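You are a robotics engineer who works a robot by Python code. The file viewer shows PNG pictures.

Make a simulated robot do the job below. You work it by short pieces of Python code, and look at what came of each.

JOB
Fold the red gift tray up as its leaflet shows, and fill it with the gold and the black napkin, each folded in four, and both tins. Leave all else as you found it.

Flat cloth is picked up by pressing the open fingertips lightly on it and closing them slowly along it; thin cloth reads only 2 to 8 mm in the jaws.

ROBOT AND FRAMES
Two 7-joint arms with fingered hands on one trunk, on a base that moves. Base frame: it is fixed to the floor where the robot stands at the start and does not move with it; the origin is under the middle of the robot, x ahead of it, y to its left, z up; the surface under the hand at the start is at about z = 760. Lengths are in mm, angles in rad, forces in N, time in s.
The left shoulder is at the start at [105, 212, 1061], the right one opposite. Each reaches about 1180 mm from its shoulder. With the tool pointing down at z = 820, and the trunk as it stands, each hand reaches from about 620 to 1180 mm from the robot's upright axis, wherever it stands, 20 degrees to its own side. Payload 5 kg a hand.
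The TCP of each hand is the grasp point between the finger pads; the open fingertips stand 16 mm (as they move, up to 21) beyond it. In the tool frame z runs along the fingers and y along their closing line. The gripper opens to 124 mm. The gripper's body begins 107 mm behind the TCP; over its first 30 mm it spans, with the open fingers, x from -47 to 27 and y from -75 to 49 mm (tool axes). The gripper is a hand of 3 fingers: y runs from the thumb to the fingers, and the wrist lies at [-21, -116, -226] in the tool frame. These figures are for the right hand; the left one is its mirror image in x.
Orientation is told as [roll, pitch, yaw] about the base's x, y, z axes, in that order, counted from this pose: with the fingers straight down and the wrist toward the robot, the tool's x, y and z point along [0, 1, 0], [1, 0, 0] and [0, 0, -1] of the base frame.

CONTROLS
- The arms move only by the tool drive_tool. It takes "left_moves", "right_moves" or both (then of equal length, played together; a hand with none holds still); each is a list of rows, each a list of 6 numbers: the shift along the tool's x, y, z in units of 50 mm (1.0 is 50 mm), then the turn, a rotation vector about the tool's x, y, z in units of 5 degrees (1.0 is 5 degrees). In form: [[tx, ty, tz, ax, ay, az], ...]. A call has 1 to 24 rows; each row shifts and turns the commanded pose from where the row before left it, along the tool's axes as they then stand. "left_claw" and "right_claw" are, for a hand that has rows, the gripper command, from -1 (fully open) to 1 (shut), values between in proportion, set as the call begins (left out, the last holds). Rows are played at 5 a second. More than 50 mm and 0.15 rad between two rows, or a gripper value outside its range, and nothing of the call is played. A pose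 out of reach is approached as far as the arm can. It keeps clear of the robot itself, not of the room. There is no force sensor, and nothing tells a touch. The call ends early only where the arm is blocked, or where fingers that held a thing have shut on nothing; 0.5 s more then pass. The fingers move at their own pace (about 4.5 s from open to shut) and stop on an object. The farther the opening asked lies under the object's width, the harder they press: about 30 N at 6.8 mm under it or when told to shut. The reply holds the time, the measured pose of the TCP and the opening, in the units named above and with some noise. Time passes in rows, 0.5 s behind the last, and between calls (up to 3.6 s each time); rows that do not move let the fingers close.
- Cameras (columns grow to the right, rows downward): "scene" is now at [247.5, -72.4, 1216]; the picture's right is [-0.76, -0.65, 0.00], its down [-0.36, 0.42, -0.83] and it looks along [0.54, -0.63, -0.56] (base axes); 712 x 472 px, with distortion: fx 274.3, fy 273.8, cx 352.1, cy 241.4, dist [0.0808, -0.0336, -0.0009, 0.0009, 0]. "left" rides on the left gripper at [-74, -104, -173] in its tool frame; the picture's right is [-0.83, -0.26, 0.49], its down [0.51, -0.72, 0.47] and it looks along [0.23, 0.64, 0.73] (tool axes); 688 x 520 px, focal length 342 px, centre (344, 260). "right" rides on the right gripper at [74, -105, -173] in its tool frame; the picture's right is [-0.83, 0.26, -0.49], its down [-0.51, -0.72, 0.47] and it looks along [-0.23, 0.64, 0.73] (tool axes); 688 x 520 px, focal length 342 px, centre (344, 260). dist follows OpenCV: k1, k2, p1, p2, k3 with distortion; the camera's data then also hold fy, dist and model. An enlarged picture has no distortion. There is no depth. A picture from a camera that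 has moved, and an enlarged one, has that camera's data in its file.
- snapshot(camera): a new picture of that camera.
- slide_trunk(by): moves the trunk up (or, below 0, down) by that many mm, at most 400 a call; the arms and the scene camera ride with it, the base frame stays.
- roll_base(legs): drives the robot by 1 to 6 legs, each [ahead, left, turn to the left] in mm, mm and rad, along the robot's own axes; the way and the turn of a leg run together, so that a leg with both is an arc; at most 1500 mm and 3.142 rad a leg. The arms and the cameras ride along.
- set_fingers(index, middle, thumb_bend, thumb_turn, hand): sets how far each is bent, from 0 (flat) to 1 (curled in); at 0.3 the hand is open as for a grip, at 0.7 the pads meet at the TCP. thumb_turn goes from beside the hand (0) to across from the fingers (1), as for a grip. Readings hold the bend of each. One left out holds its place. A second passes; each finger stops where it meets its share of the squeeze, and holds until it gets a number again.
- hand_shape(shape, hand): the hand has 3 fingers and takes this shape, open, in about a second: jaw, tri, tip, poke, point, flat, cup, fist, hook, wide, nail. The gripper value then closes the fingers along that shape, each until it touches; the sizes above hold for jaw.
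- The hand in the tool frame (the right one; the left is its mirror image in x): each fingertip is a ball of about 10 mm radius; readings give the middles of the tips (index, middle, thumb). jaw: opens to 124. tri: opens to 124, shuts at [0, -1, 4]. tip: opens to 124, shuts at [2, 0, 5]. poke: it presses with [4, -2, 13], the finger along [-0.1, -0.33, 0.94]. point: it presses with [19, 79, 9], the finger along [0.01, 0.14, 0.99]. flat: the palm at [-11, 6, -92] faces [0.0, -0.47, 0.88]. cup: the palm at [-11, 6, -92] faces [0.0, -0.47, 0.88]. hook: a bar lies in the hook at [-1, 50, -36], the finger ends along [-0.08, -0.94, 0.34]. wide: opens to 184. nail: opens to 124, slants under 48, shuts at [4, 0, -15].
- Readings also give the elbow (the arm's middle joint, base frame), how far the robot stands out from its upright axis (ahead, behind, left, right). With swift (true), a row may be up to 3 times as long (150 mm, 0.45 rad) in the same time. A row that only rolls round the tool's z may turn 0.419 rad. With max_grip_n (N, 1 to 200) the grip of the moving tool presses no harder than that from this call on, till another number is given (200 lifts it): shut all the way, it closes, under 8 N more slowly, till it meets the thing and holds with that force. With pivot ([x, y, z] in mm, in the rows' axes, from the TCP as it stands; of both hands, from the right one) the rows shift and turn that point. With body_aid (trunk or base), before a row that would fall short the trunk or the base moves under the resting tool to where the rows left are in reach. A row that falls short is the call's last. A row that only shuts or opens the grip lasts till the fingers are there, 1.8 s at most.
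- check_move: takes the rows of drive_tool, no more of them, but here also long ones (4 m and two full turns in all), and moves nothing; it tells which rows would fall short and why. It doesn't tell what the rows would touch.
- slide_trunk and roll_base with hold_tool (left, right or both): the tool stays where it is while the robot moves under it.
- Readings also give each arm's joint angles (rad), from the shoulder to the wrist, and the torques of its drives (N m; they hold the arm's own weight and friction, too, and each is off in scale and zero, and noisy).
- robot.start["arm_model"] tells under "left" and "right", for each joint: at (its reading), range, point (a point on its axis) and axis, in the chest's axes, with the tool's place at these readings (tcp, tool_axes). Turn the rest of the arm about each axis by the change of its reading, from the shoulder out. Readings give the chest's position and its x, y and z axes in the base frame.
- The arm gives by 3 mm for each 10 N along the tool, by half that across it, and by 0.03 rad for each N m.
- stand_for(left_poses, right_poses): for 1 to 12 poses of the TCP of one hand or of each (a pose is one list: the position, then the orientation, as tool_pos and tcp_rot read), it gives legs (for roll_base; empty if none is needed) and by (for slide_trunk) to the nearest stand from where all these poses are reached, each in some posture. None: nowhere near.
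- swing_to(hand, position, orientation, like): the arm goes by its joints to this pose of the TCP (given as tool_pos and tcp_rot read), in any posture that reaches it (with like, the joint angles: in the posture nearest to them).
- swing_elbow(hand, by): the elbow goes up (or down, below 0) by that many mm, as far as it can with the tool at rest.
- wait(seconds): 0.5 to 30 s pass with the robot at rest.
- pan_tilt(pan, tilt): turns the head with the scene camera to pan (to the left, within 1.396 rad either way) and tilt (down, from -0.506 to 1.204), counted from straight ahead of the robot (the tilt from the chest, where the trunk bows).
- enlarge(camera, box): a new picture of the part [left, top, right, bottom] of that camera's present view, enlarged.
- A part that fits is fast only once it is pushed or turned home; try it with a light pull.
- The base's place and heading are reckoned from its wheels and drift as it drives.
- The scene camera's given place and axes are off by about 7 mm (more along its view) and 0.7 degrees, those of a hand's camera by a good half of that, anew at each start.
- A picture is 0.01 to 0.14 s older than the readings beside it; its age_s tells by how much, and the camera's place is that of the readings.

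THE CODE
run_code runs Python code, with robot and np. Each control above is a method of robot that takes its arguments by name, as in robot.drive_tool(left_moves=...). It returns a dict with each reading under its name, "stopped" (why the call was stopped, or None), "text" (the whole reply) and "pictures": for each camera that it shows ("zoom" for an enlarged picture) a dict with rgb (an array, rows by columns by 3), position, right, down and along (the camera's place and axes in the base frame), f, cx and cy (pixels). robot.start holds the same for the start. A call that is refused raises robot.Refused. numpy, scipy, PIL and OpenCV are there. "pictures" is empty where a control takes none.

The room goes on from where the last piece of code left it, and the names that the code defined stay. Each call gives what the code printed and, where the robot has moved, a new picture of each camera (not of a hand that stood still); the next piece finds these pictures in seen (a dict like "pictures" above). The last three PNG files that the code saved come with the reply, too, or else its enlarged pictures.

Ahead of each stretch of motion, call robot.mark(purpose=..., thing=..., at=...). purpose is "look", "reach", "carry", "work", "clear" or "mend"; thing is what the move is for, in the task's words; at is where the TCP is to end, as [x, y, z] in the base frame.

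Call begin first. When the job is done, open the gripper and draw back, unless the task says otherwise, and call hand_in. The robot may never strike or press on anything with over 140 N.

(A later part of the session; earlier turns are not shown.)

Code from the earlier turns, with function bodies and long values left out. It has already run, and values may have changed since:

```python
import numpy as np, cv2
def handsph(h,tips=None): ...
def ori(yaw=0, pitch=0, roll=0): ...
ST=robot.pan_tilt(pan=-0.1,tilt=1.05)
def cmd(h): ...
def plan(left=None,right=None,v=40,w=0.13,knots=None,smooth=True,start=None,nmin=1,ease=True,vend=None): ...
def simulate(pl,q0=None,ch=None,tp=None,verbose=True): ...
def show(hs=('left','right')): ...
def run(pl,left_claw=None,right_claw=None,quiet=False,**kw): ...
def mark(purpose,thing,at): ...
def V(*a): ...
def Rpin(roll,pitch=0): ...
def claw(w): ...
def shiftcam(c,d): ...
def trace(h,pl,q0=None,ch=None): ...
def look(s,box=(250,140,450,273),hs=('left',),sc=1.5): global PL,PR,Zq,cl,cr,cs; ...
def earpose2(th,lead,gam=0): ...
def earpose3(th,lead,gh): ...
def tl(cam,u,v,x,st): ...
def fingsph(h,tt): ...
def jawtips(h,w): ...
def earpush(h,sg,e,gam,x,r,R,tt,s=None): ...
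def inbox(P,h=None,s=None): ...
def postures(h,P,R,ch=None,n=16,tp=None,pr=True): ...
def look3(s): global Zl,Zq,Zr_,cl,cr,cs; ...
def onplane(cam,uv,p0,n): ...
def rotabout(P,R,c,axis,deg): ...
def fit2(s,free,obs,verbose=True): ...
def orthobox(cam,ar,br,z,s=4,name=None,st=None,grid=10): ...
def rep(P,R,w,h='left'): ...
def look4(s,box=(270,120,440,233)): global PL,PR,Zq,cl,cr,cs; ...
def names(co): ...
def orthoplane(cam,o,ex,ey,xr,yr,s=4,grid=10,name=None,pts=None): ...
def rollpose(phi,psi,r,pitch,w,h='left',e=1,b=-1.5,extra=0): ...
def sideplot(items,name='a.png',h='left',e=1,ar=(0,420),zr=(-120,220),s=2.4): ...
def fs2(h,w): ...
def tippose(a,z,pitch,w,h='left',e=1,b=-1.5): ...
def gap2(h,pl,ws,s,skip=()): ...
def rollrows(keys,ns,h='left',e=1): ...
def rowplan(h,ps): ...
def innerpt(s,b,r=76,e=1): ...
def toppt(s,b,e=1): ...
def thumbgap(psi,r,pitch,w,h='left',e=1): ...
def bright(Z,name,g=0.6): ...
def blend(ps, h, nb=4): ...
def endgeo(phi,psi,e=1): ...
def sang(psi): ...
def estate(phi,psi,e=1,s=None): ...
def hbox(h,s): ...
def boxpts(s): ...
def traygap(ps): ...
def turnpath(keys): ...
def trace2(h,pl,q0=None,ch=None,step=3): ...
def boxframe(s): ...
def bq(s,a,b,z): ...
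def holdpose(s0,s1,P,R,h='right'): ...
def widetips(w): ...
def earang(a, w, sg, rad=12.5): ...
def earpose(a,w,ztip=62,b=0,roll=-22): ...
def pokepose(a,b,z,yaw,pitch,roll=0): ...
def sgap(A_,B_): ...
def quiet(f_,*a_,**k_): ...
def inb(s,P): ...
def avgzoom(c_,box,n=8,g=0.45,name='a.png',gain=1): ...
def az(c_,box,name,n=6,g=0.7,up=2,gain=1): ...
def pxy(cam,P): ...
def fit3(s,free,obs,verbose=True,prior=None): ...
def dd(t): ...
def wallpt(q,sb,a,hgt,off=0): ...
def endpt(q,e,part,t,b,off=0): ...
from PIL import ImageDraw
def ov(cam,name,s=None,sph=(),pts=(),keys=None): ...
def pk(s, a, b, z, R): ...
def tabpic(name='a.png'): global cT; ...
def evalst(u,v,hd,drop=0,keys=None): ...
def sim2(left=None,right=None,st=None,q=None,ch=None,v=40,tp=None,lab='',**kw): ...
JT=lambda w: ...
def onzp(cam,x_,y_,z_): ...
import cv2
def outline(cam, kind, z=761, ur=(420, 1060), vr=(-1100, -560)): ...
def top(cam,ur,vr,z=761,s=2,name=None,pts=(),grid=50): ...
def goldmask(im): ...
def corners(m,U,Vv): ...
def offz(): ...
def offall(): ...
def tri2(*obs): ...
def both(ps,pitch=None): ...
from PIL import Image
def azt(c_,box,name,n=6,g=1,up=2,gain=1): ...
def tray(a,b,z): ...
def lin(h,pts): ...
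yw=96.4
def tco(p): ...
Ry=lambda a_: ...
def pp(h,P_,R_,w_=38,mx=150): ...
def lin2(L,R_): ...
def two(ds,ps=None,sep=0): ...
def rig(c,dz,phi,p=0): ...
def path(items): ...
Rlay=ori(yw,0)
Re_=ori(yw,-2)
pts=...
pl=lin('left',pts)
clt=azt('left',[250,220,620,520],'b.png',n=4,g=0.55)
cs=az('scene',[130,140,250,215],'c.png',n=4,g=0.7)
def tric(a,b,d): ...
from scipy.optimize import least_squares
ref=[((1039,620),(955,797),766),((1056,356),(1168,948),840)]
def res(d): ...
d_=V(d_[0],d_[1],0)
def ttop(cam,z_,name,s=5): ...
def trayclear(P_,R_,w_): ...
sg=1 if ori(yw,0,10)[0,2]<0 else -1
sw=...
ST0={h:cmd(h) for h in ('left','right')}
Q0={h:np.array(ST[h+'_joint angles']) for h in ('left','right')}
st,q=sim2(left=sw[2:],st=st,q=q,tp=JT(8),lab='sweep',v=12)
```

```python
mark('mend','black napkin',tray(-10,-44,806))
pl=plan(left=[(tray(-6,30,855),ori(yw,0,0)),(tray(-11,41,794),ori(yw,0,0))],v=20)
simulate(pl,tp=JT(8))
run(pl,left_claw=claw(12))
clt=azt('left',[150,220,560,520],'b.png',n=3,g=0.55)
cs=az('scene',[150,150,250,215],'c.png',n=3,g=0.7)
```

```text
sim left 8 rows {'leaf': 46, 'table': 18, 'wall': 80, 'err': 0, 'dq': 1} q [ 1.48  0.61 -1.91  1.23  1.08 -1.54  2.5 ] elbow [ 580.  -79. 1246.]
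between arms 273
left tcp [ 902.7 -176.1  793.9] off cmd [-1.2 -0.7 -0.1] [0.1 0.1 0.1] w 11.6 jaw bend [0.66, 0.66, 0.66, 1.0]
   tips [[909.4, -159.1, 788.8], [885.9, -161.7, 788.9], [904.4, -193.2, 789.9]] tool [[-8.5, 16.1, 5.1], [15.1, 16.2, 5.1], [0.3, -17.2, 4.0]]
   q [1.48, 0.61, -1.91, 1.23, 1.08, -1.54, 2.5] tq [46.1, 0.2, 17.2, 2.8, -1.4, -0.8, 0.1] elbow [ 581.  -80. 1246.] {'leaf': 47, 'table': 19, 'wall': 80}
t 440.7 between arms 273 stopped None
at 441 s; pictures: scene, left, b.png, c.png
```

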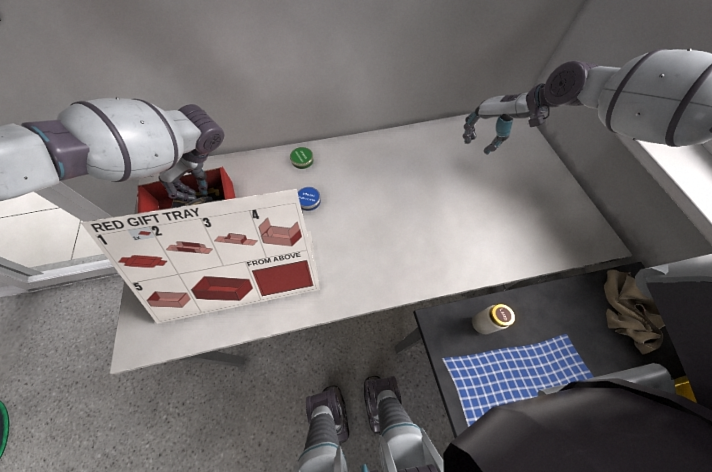

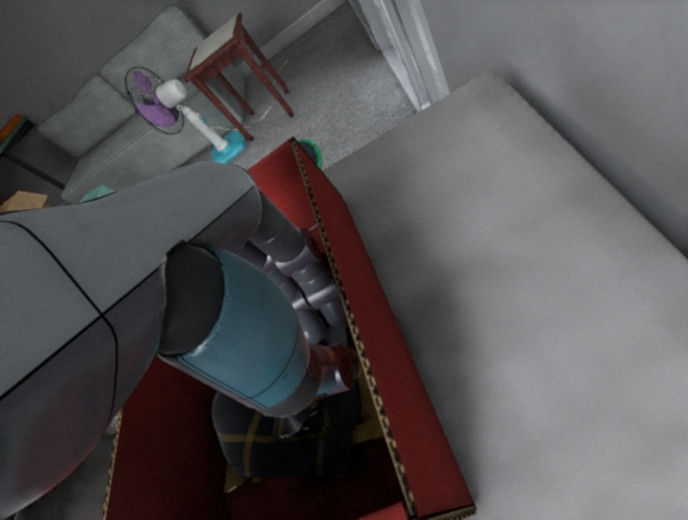

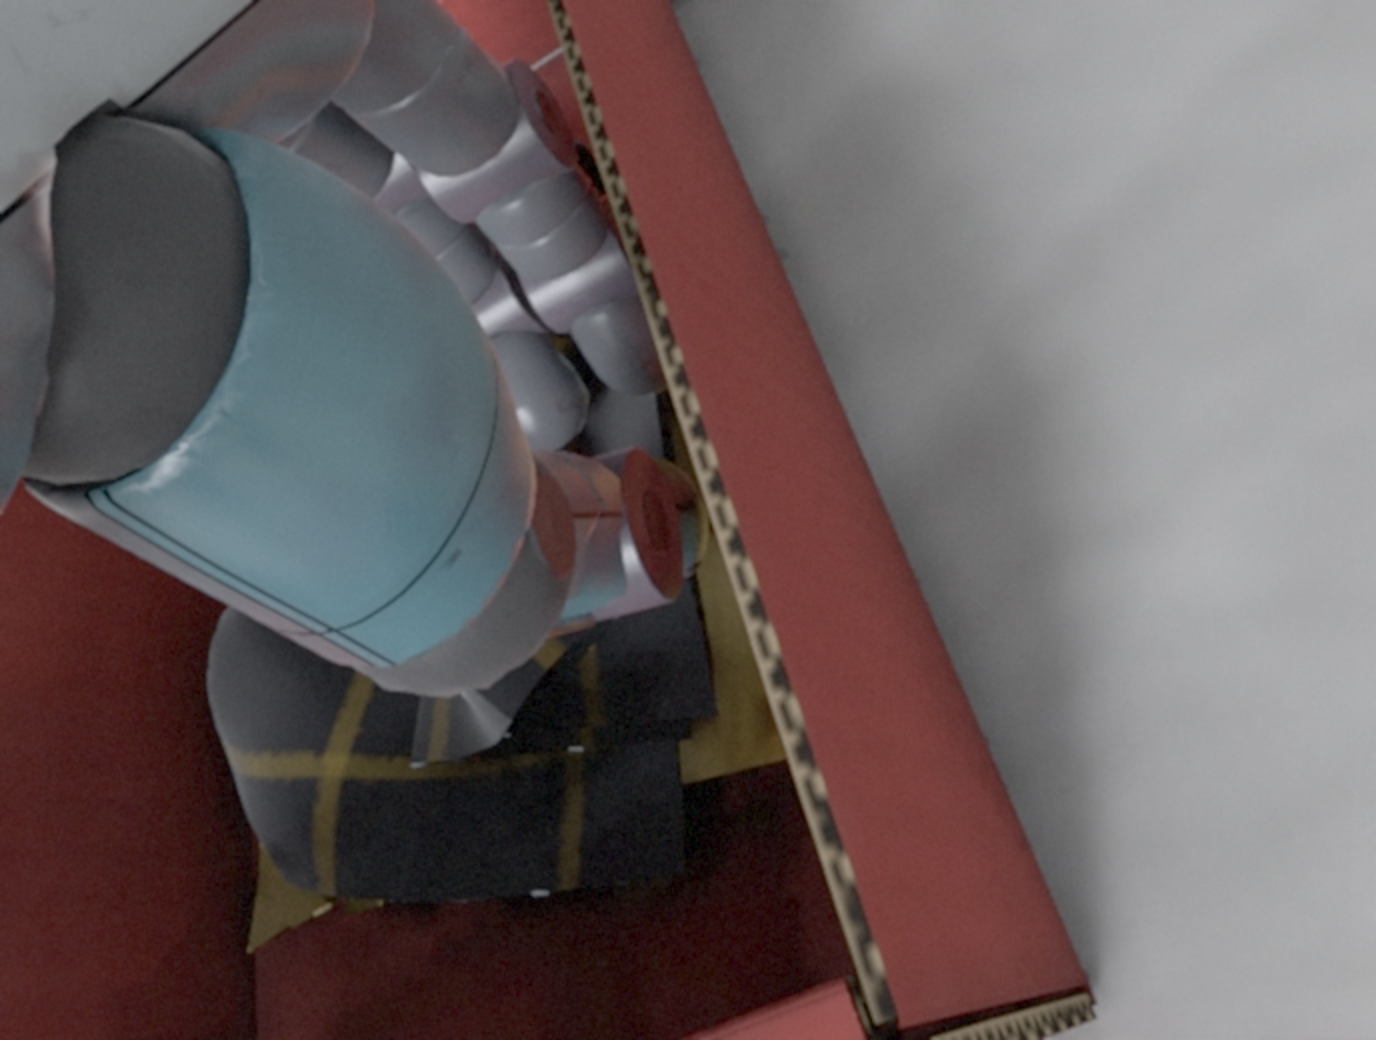

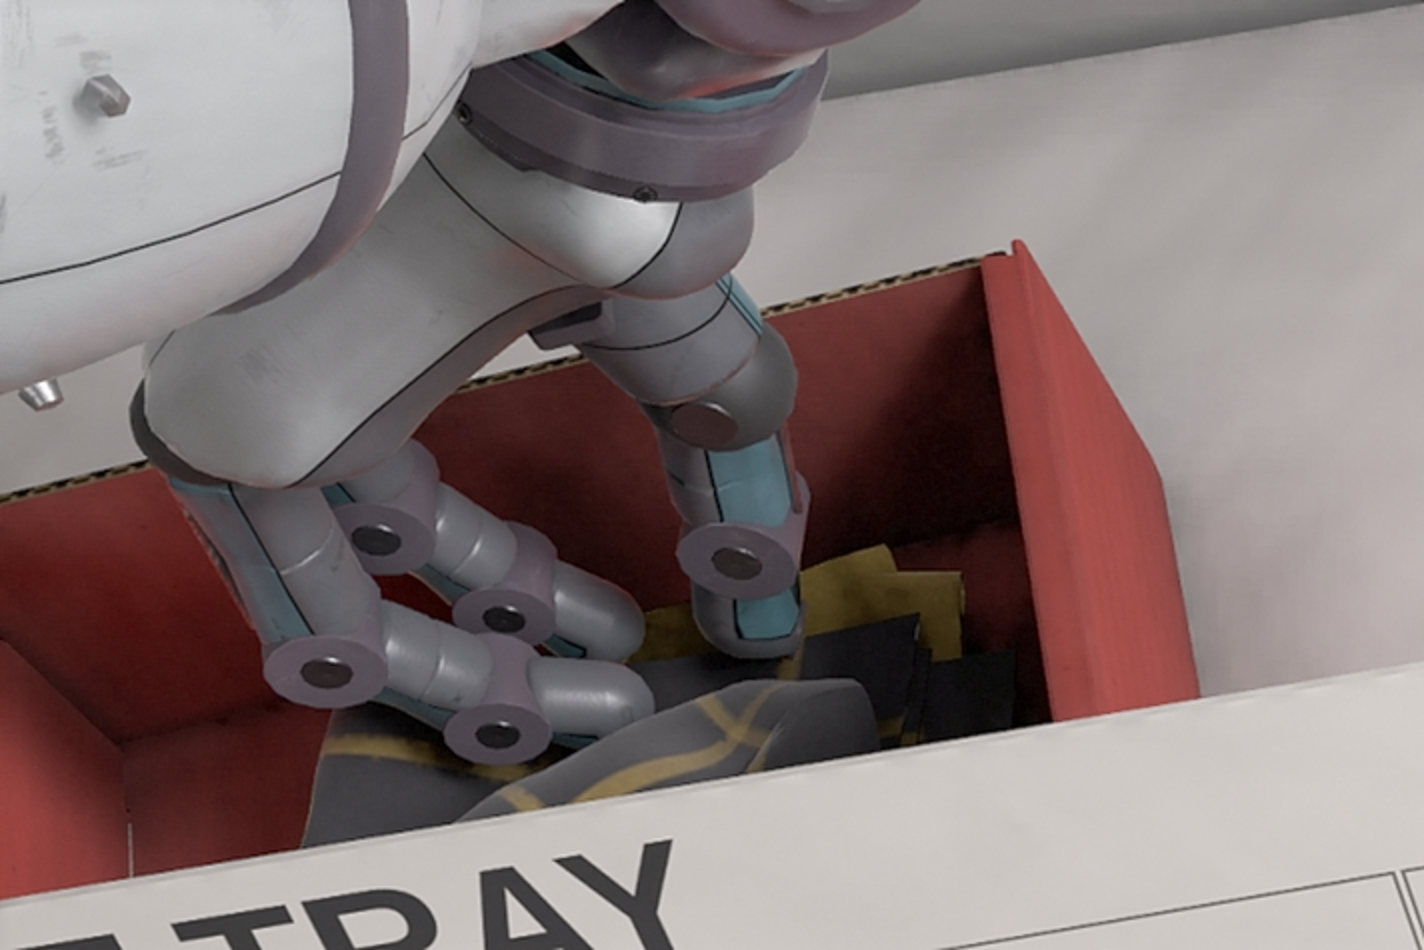

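```python
import inspect
print(sw)
print(yw, sg)
show(('left',))
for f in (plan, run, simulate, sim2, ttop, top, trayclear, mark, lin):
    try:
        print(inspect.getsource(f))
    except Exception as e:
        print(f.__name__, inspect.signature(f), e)
```

```text
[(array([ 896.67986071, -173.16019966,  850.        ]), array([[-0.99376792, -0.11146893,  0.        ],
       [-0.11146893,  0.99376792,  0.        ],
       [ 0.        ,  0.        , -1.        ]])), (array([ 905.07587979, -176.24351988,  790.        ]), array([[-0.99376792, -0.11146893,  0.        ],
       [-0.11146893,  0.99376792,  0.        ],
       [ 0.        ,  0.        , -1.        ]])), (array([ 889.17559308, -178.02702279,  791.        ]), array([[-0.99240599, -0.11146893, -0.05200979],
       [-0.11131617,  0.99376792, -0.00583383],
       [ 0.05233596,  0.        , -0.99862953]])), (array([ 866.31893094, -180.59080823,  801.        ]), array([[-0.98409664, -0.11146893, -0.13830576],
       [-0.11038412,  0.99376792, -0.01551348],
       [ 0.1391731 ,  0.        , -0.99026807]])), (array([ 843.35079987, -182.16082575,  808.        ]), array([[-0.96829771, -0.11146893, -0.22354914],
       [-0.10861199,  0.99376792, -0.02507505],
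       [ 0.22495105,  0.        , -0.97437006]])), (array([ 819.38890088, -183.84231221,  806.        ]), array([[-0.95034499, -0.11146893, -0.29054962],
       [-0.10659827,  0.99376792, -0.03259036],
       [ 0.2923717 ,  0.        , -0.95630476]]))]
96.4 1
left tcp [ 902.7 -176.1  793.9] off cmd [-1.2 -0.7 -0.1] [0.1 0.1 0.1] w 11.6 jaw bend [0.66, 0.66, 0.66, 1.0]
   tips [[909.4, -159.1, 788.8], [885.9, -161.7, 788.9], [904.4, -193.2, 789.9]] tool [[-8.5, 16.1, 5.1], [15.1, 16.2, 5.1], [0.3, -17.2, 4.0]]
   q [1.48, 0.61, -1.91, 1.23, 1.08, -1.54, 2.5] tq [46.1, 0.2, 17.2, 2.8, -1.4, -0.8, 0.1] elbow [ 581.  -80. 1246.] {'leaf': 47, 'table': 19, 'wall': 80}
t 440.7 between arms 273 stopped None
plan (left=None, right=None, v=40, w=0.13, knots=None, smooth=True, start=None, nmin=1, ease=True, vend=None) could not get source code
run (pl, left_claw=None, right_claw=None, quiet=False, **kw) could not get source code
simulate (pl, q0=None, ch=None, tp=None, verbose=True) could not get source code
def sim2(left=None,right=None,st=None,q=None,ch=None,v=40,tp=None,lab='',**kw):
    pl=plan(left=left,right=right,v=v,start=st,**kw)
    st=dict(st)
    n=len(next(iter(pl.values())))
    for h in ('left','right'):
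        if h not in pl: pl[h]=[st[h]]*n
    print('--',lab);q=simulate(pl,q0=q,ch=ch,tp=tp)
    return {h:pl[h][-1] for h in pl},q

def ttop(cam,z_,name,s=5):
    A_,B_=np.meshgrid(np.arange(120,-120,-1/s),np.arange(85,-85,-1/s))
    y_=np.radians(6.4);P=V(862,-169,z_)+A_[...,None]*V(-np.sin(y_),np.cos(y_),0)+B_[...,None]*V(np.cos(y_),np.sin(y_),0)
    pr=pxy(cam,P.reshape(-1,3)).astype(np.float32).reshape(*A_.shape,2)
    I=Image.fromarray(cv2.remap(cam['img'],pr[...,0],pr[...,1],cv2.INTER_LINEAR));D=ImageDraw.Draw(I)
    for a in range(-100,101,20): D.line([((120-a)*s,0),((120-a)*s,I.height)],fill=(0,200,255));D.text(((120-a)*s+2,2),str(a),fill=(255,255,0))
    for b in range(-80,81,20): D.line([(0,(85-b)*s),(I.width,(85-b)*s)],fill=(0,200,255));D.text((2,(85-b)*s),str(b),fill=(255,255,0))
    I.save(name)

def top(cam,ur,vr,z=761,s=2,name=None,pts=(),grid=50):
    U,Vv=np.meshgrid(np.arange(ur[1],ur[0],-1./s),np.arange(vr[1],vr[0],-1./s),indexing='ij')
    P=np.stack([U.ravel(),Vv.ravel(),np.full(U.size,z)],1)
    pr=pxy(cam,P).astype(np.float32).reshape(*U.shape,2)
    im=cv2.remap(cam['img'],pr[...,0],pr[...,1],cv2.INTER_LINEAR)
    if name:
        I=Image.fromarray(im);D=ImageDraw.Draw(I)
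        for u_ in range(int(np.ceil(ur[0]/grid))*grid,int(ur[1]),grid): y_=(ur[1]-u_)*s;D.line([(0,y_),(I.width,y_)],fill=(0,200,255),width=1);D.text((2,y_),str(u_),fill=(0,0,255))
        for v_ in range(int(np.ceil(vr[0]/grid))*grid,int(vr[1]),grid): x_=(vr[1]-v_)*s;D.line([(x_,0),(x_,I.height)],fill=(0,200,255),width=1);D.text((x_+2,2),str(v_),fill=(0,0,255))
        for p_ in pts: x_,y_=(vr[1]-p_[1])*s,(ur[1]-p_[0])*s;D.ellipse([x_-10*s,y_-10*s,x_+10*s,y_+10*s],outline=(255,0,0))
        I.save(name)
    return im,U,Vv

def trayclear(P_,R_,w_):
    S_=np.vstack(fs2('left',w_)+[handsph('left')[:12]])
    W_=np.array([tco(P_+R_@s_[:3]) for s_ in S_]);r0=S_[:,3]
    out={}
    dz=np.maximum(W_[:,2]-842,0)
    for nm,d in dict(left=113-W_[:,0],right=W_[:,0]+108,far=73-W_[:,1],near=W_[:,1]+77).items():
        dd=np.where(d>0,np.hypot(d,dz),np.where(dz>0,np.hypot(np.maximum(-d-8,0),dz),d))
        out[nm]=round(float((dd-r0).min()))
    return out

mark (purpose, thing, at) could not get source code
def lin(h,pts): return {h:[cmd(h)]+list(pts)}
at 441 s; pictures: none, as the robot has not moved
```

```python
sw2=[(tray(-12,26,794),ori(yw,0,3*sg)),(tray(-12,3,801),ori(yw,0,8*sg)),(tray(-11,-20,808),ori(yw,0,13*sg)),(tray(-10,-44,806),ori(yw,0,17*sg))]
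mark("mend","black napkin",sw2[-1][0])
pl=plan(left=sw2,v=12)
print(len(pl['left']))
simulate(pl,tp=JT(12))
run(pl)
show(('left',))
```

```text
10
sim left 9 rows {'leaf': 44, 'table': 18, 'wall': 80, 'err': 0, 'dq': 0} q [ 1.49  0.65 -1.91  1.31  1.26 -1.71  2.37] elbow [ 573.  -64. 1252.]
between arms 273
left tcp [ 818.9 -184.5  806.3] off cmd [-0.5 -0.7  0.3] [ 0.2 -0.3  0.1] w 11.6 jaw bend [0.66, 0.66, 0.66, 1.0]
   tips [[823.7, -167.7, 799.0], [801.2, -170.2, 805.8], [819.4, -201.7, 802.5]] tool [[-8.5, 16.1, 5.1], [15.1, 16.2, 5.1], [0.3, -17.2, 4.0]]
   q [1.48, 0.65, -1.9, 1.32, 1.25, -1.72, 2.37] tq [45.5, 0.4, 17.9, 3.0, -0.9, -1.0, 0.2] elbow [ 571.  -63. 1251.] {'leaf': 43, 'table': 28, 'wall': 116}
t 443.1 between arms 273 stopped None
left tcp [ 818.9 -184.5  806.3] off cmd [-0.5 -0.7  0.3] [ 0.2 -0.3  0.1] w 11.6 jaw bend [0.66, 0.66, 0.66, 1.0]
   tips [[823.7, -167.7, 799.0], [801.2, -170.2, 805.8], [819.4, -201.7, 802.5]] tool [[-8.5, 16.1, 5.1], [15.1, 16.2, 5.1], [0.3, -17.2, 4.0]]
   q [1.48, 0.65, -1.9, 1.32, 1.25, -1.72, 2.37] tq [45.5, 0.4, 17.9, 3.0, -0.9, -1.0, 0.2] elbow [ 571.  -63. 1251.] {'leaf': 43, 'table': 28, 'wall': 116}
t 443.1 between arms 273 stopped None
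at 443 s; pictures: scene, left
```

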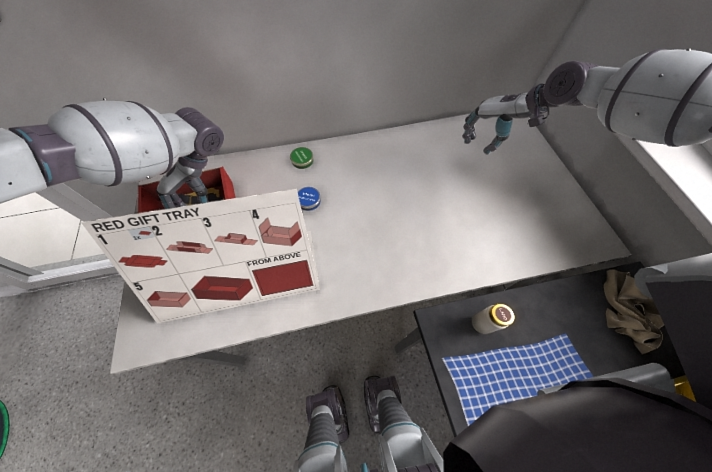

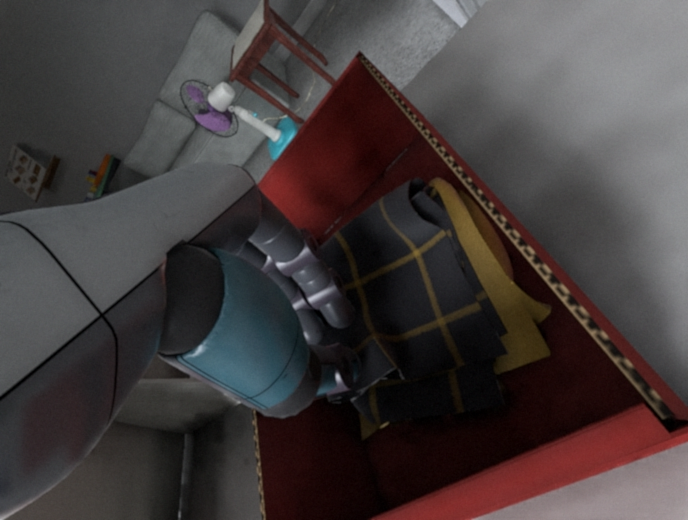

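```python
c_=azt('left',[250,160,560,450],'z1.png')
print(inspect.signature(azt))
```

```text
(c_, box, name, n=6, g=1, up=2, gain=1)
at 443 s; pictures: z1.png
```

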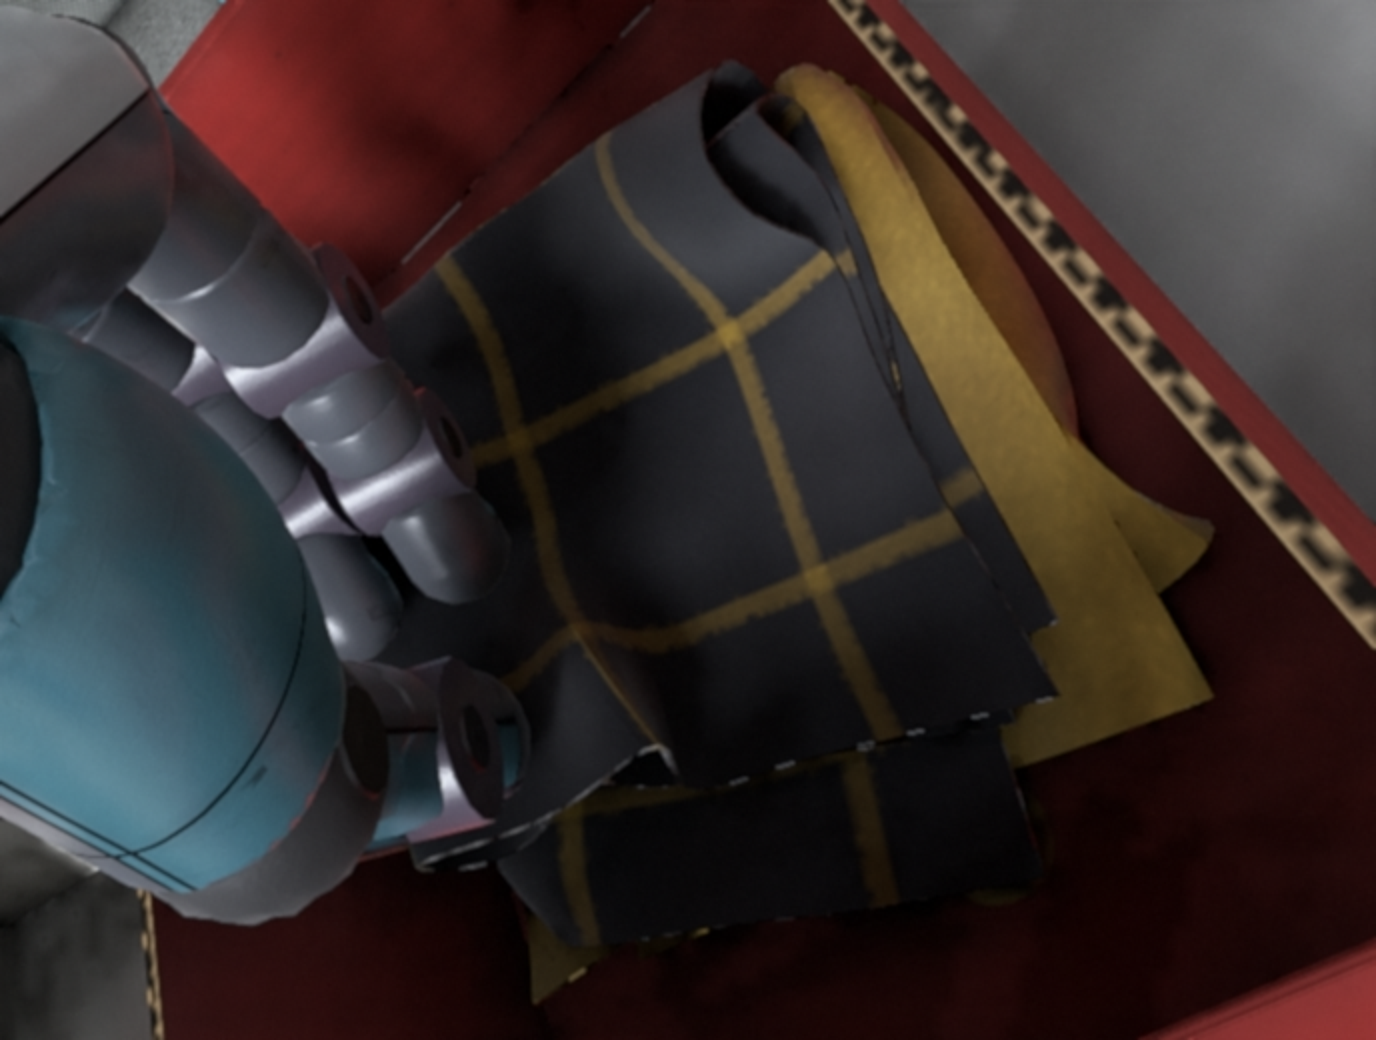

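```python
up=[(tray(-10,-41,835),ori(yw,0,14)),(tray(-12,-18,904),ori(yw,0,0))]
mark("clear","black napkin",up[-1][0])
pl=plan(left=up,v=25)
simulate(pl,tp=JT(12))
for P_,R_ in pl['left']: print(trayclear(P_,R_,12))
run(pl)
clt=azt('left',[200,150,560,480],'z1.png')
ttop(clt,778,'z2.png')
```

```text
sim left 6 rows {'leaf': 43, 'table': 28, 'wall': 116, 'err': 0, 'dq': 1} q [ 1.61  0.78 -1.88  1.59  1.11 -1.72  2.59] elbow [ 548.  -15. 1306.]
between arms 273
{'left': 66, 'right': 40, 'far': 79, 'near': 6}
{'left': 67, 'right': 42, 'far': 84, 'near': 7}
{'left': 73, 'right': 50, 'far': 88, 'near': 10}
{'left': 83, 'right': 60, 'far': 90, 'near': 20}
{'left': 93, 'right': 70, 'far': 89, 'near': 39}
{'left': 101, 'right': 79, 'far': 89, 'near': 53}
{'left': 106, 'right': 84, 'far': 90, 'near': 61}
left tcp [ 845.  -182.4  904. ] off cmd [-0.4  0.5 -0. ] [ 0.1  0.  -0. ] w 11.6 jaw bend [0.66, 0.66, 0.66, 1.0]
   tips [[851.7, -165.5, 898.9], [828.2, -168.0, 898.9], [846.6, -199.5, 900.0]] tool [[-8.5, 16.1, 5.1], [15.1, 16.2, 5.1], [0.3, -17.2, 4.0]]
   q [1.62, 0.77, -1.89, 1.59, 1.12, -1.71, 2.6] tq [43.2, -0.2, 20.0, 4.2, -1.3, -0.7, 0.1] elbow [ 549.  -15. 1308.] {'leaf': 108, 'table': 128, 'wall': 139}
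t 445.4 between arms 273 stopped None
at 445 s; pictures: scene, left, z1.png, z2.png
```

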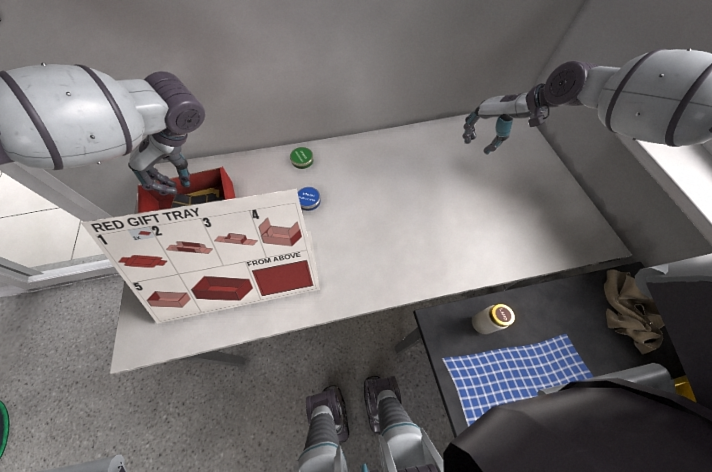

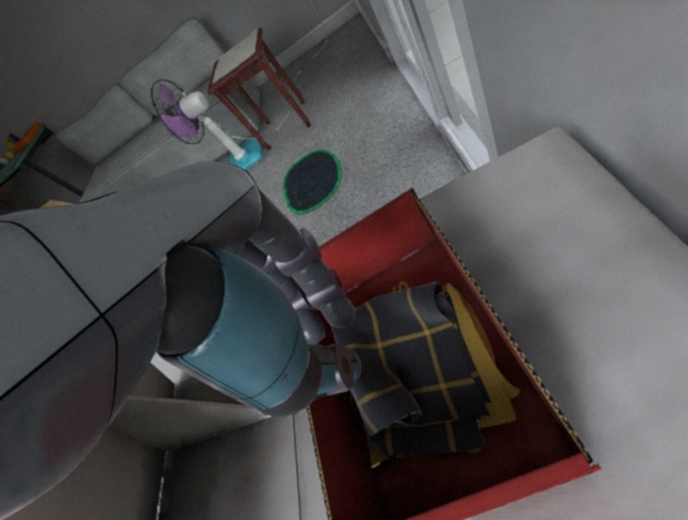

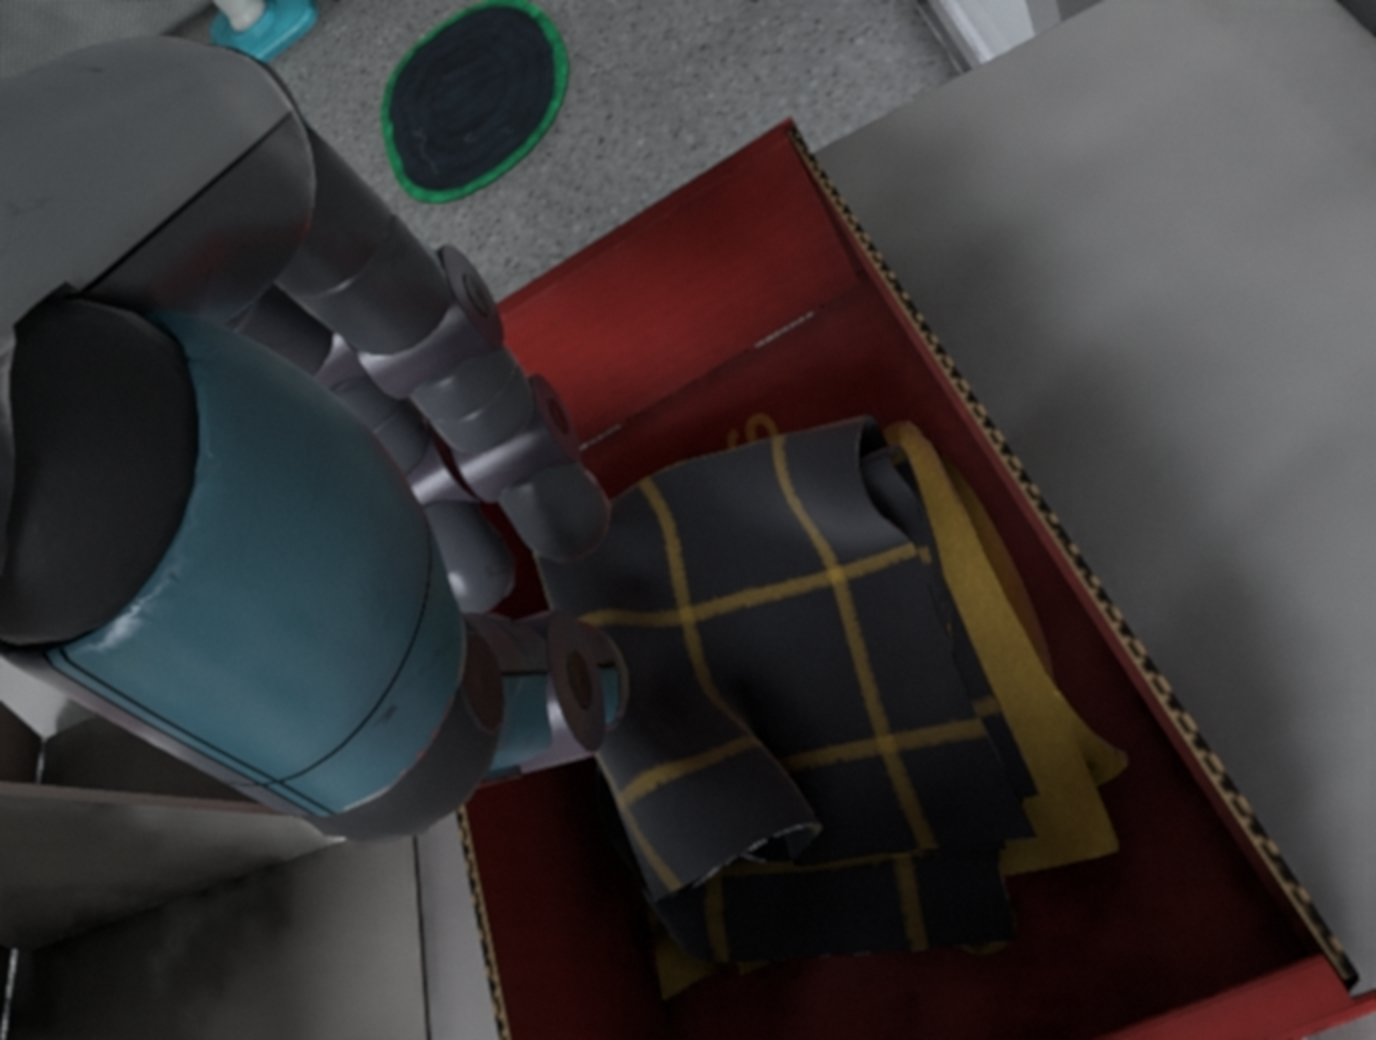

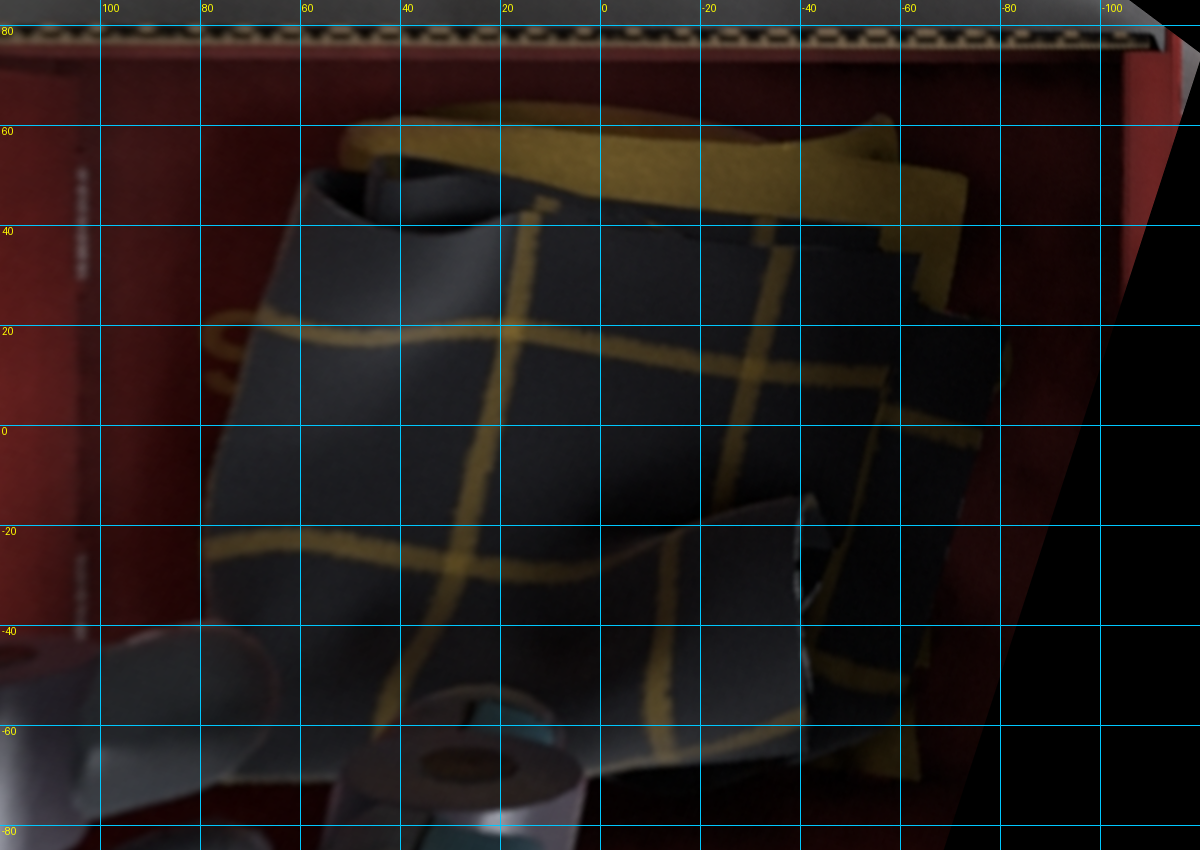

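```python
cl2=azt('left',[335,360,450,475],'z1.png',n=8,g=0.7)
ct2=az('scene',[270,135,350,215],'z2.png',n=8)
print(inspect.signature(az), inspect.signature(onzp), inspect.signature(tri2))
print(ct2['img'].shape)
```

```text
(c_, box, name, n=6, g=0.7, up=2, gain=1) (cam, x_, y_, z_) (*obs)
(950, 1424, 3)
at 445 s; pictures: z1.png, z2.png
```

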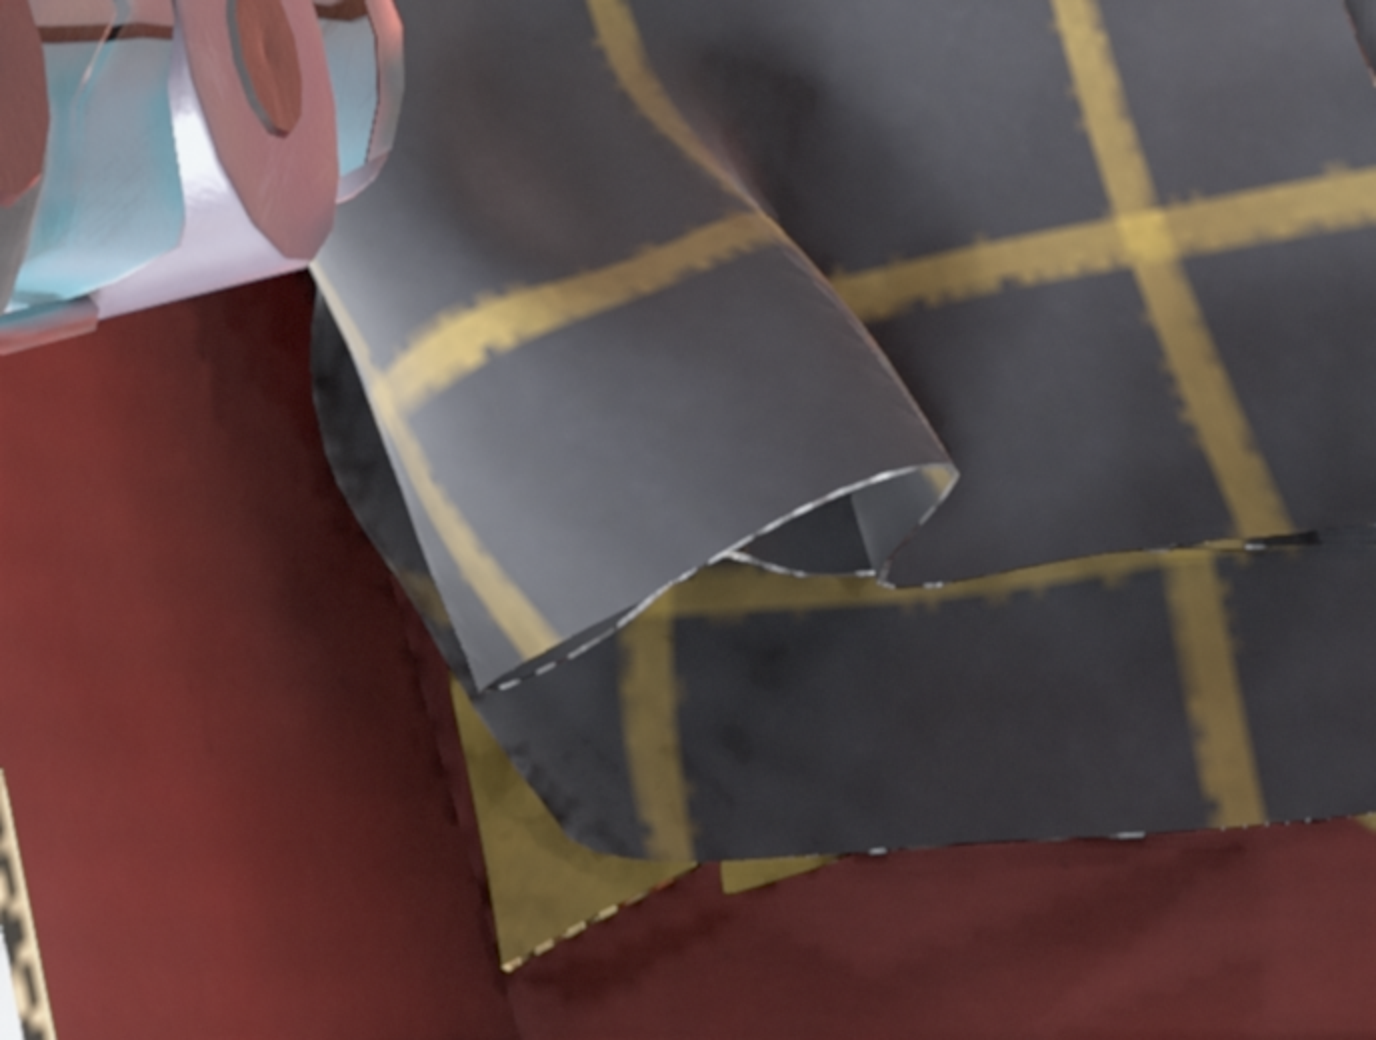

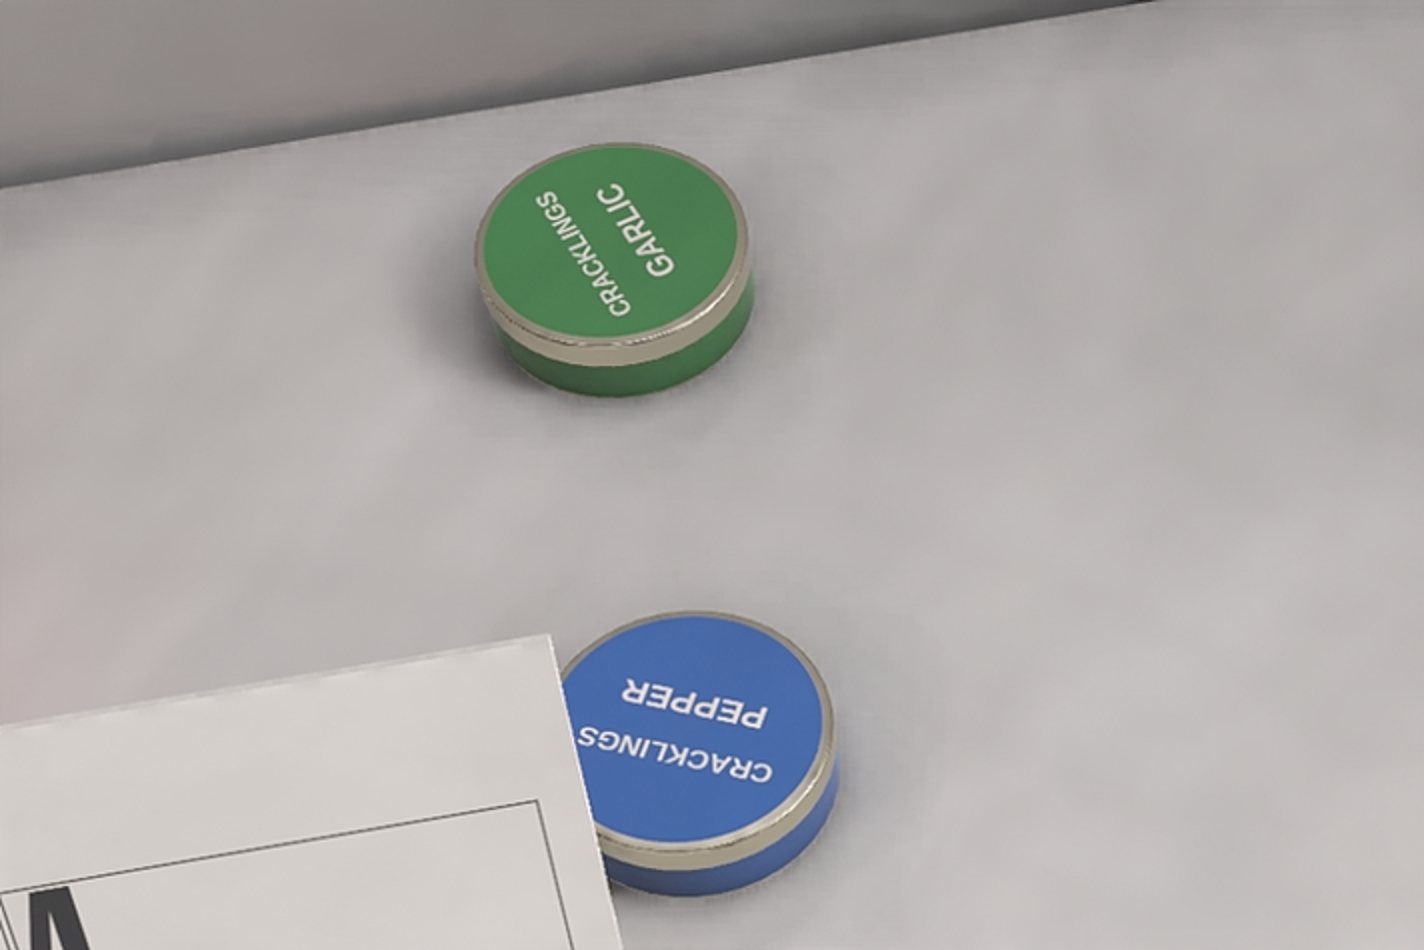

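```python
from scipy.optimize import least_squares
def circfit(cam,pp_,z_):
    P_=np.array([onzp(cam,a,b,z_) for a,b in pp_])
    s_=least_squares(lambda k:np.hypot(P_[:,0]-k[0],P_[:,1]-k[1])-k[2],[*P_[:,:2].mean(0),40])
    return s_.x.round(1),np.abs(s_.fun).max().round(2)
im_=ct2['img'].astype(int)
gm=((im_[...,1]-im_[...,0]>25)&(im_[...,1]-im_[...,2]>20)).astype(np.uint8)
bm=((im_[...,2]-im_[...,0]>45)).astype(np.uint8)
res={}
for nm,m_ in (('green',gm),('blue',bm)):
    cs,_=cv2.findContours(m_,cv2.RETR_EXTERNAL,cv2.CHAIN_APPROX_NONE)
    cs=sorted(cs,key=cv2.contourArea,reverse=True)[:2]
    lab=cs[0][:,0,:];side=cs[1][:,0,:]
    if nm=='blue': lab=lab[(lab[:,0]>615)]
    # lower edge of side
    xs=np.unique(side[:,0]); low=np.array([(a,side[side[:,0]==a,1].max()) for a in xs[12:-6]])
    print(nm,'bottom @760',circfit(ct2,low[::4],760))
    for z_ in (780,785,790,795): print('  label @',z_,circfit(ct2,lab[::6],z_))
    res[nm]=(lab,low)
for z_ in (785,790): print('green rim',z_,circfit(ct2,[(476,258),(749,240),(620,142),(605,346),(520,172),(712,175),(712,309),(510,320)],z_))
```

```text
green bottom @760 (array([ 990.7, -524.5,   30.1]), np.float64(1.76))
  label @ 780 (array([1000.6, -519.7,   36.8]), np.float64(0.33))
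  label @ 785 (array([ 995.6, -519.9,   36.6]), np.float64(0.33))
  label @ 790 (array([ 990.6, -520. ,   36.3]), np.float64(0.32))
  label @ 795 (array([ 985.7, -520.2,   36.1]), np.float64(0.32))
blue bottom @760 (array([ 816.8, -518.8,   33.6]), np.float64(0.77))
  label @ 780 (array([ 822.9, -515.4,   36.9]), np.float64(0.3))
  label @ 785 (array([ 819.1, -515.6,   36.7]), np.float64(0.29))
  label @ 790 (array([ 815.4, -515.8,   36.4]), np.float64(0.29))
  label @ 795 (array([ 811.6, -515.9,   36.2]), np.float64(0.29))
green rim 785 (array([ 994.4, -520. ,   39.6]), np.float64(1.24))
green rim 790 (array([ 989.5, -520.1,   39.3]), np.float64(1.24))
at 445 s; pictures: none, as the robot has not moved
```

```python
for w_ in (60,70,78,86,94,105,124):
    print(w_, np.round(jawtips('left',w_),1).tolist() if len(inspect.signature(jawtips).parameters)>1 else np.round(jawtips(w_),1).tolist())
print(np.vstack(fs2('left',88)).round(0))
```

```text
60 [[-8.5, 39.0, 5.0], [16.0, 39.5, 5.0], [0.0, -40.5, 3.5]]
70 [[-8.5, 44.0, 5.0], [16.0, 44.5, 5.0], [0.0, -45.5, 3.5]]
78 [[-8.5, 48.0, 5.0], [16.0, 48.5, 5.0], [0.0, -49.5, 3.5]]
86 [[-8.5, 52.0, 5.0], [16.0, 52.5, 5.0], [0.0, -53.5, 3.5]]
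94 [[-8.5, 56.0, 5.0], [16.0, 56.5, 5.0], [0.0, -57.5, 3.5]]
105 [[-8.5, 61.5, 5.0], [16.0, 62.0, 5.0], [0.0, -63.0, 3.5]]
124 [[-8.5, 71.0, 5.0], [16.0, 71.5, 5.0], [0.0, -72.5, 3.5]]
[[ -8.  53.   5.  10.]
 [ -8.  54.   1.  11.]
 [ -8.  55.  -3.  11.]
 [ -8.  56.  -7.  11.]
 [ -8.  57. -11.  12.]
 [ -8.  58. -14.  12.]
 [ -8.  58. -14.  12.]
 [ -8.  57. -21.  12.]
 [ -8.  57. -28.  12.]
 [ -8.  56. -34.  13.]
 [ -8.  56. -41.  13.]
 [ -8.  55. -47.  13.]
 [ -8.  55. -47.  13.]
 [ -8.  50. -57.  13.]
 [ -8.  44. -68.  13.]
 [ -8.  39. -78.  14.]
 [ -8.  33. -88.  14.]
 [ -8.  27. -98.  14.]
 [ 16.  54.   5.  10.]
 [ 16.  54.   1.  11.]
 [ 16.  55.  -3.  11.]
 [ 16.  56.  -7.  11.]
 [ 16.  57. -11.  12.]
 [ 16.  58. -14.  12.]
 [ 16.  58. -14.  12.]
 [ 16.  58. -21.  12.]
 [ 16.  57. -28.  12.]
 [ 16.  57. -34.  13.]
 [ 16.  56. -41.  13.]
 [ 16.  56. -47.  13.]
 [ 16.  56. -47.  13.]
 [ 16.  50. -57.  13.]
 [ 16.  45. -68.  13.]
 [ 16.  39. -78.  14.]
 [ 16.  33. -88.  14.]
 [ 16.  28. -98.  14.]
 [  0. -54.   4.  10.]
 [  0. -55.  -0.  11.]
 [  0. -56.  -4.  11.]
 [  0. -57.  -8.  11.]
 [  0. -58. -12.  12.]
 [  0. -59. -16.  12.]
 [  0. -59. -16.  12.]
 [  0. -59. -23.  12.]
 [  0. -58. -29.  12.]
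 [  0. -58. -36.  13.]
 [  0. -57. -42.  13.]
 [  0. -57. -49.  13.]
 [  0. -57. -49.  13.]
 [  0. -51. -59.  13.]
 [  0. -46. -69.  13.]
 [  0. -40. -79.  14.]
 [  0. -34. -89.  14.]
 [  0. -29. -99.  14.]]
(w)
at 445 s; pictures: none, as the robot has not moved
```

```python
def clr2(a,b,yaw,zt=796,w_=90,other=None):
    R_=ori(yaw,0,0);P_=tray(a,b,zt)-R_@V(2,0,0)*1.0
    S_=np.vstack(fs2('left',w_))
    W_=(P_+S_[:,:3]@R_.T);y_=np.radians(6.4)
    d_=W_[:,:2]-V(862,-169,0)[:2];A_=-np.sin(y_)*d_[:,0]+np.cos(y_)*d_[:,1];B_=np.cos(y_)*d_[:,0]+np.sin(y_)*d_[:,1]
    r0=S_[:,3];dz=np.maximum(W_[:,2]-842,0);o=[]
    for d in (113-A_,A_+108,73-B_,B_+77):
        dd=np.where(d>0,np.hypot(d,dz),np.where(dz>0,dz,d));o.append((dd-r0).min())
    o.append(min(113-a,a+108,73-b,b+77)-39)
    if other is not None:
        dr=np.hypot(A_-other[0],B_-other[1])-39;dzz=np.maximum(W_[:,2]-(zt+10),0)
        o.append((np.where(dr>0,np.hypot(dr,dzz),dzz+np.minimum(dr,0))-r0).min())
        o.append(np.hypot(a-other[0],b-other[1])-78)
    return np.array(o)
print(tco(tray(10,20,800)))
best=[]
for yaw in (46,51,56,61,66,71,76,86,96,106,116):
    for side in (1,-1):
        bb=None
        for a in range(25,56,3):
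            for b in range(-30,31,4):
                for a2 in range(25,52,5):
                    for b2 in (-22,-12,-2,8,18):
                        c2=clr2(side*a,b,yaw,other=(-side*a2,b2)).min() if abs(b2-b)+a+a2>=80 else -9
                        if bb is None or c2>bb[0]: bb=(round(c2,1),side*a,b,-side*a2,b2)
        print(yaw,side,bb)
```

```text
[ 10.  20. 800.]
46 1 (np.float64(12.6), 40, -6, -50, 18)
46 -1 (np.float64(13.4), -40, -6, 50, -22)
51 1 (np.float64(12.6), 37, -10, -50, 18)
51 -1 (np.float64(12.5), -40, -2, 50, -22)
56 1 (np.float64(11.9), 34, -14, -50, 18)
56 -1 (np.float64(10.5), -37, 2, 50, -22)
61 1 (np.float64(10.8), 34, -14, -50, 18)
61 -1 (np.float64(8.7), -37, 6, 50, -22)
66 1 (np.float64(12.1), 31, -22, -50, 18)
66 -1 (np.float64(8.4), -34, 14, 50, -22)
71 1 (np.float64(11.6), 28, -26, -50, 18)
71 -1 (np.float64(7.0), -34, 18, 50, -22)
76 1 (np.float64(11.6), 28, -26, -50, 18)
76 -1 (np.float64(5.1), -34, 22, 50, -22)
86 1 (np.float64(8.0), 25, -30, -50, 18)
86 -1 (np.float64(2.7), -34, 30, 50, -22)
96 1 (np.float64(5.0), 34, 26, -50, -22)
96 -1 (np.float64(-2.6), -37, 30, 50, -22)
106 1 (np.float64(9.9), 31, 22, -50, -22)
106 -1 (np.float64(3.0), -34, -30, 50, 18)
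116 1 (np.float64(11.6), 28, 22, -50, -22)
116 -1 (np.float64(6.0), -28, -26, 50, 18)
at 445 s; pictures: none, as the robot has not moved
```

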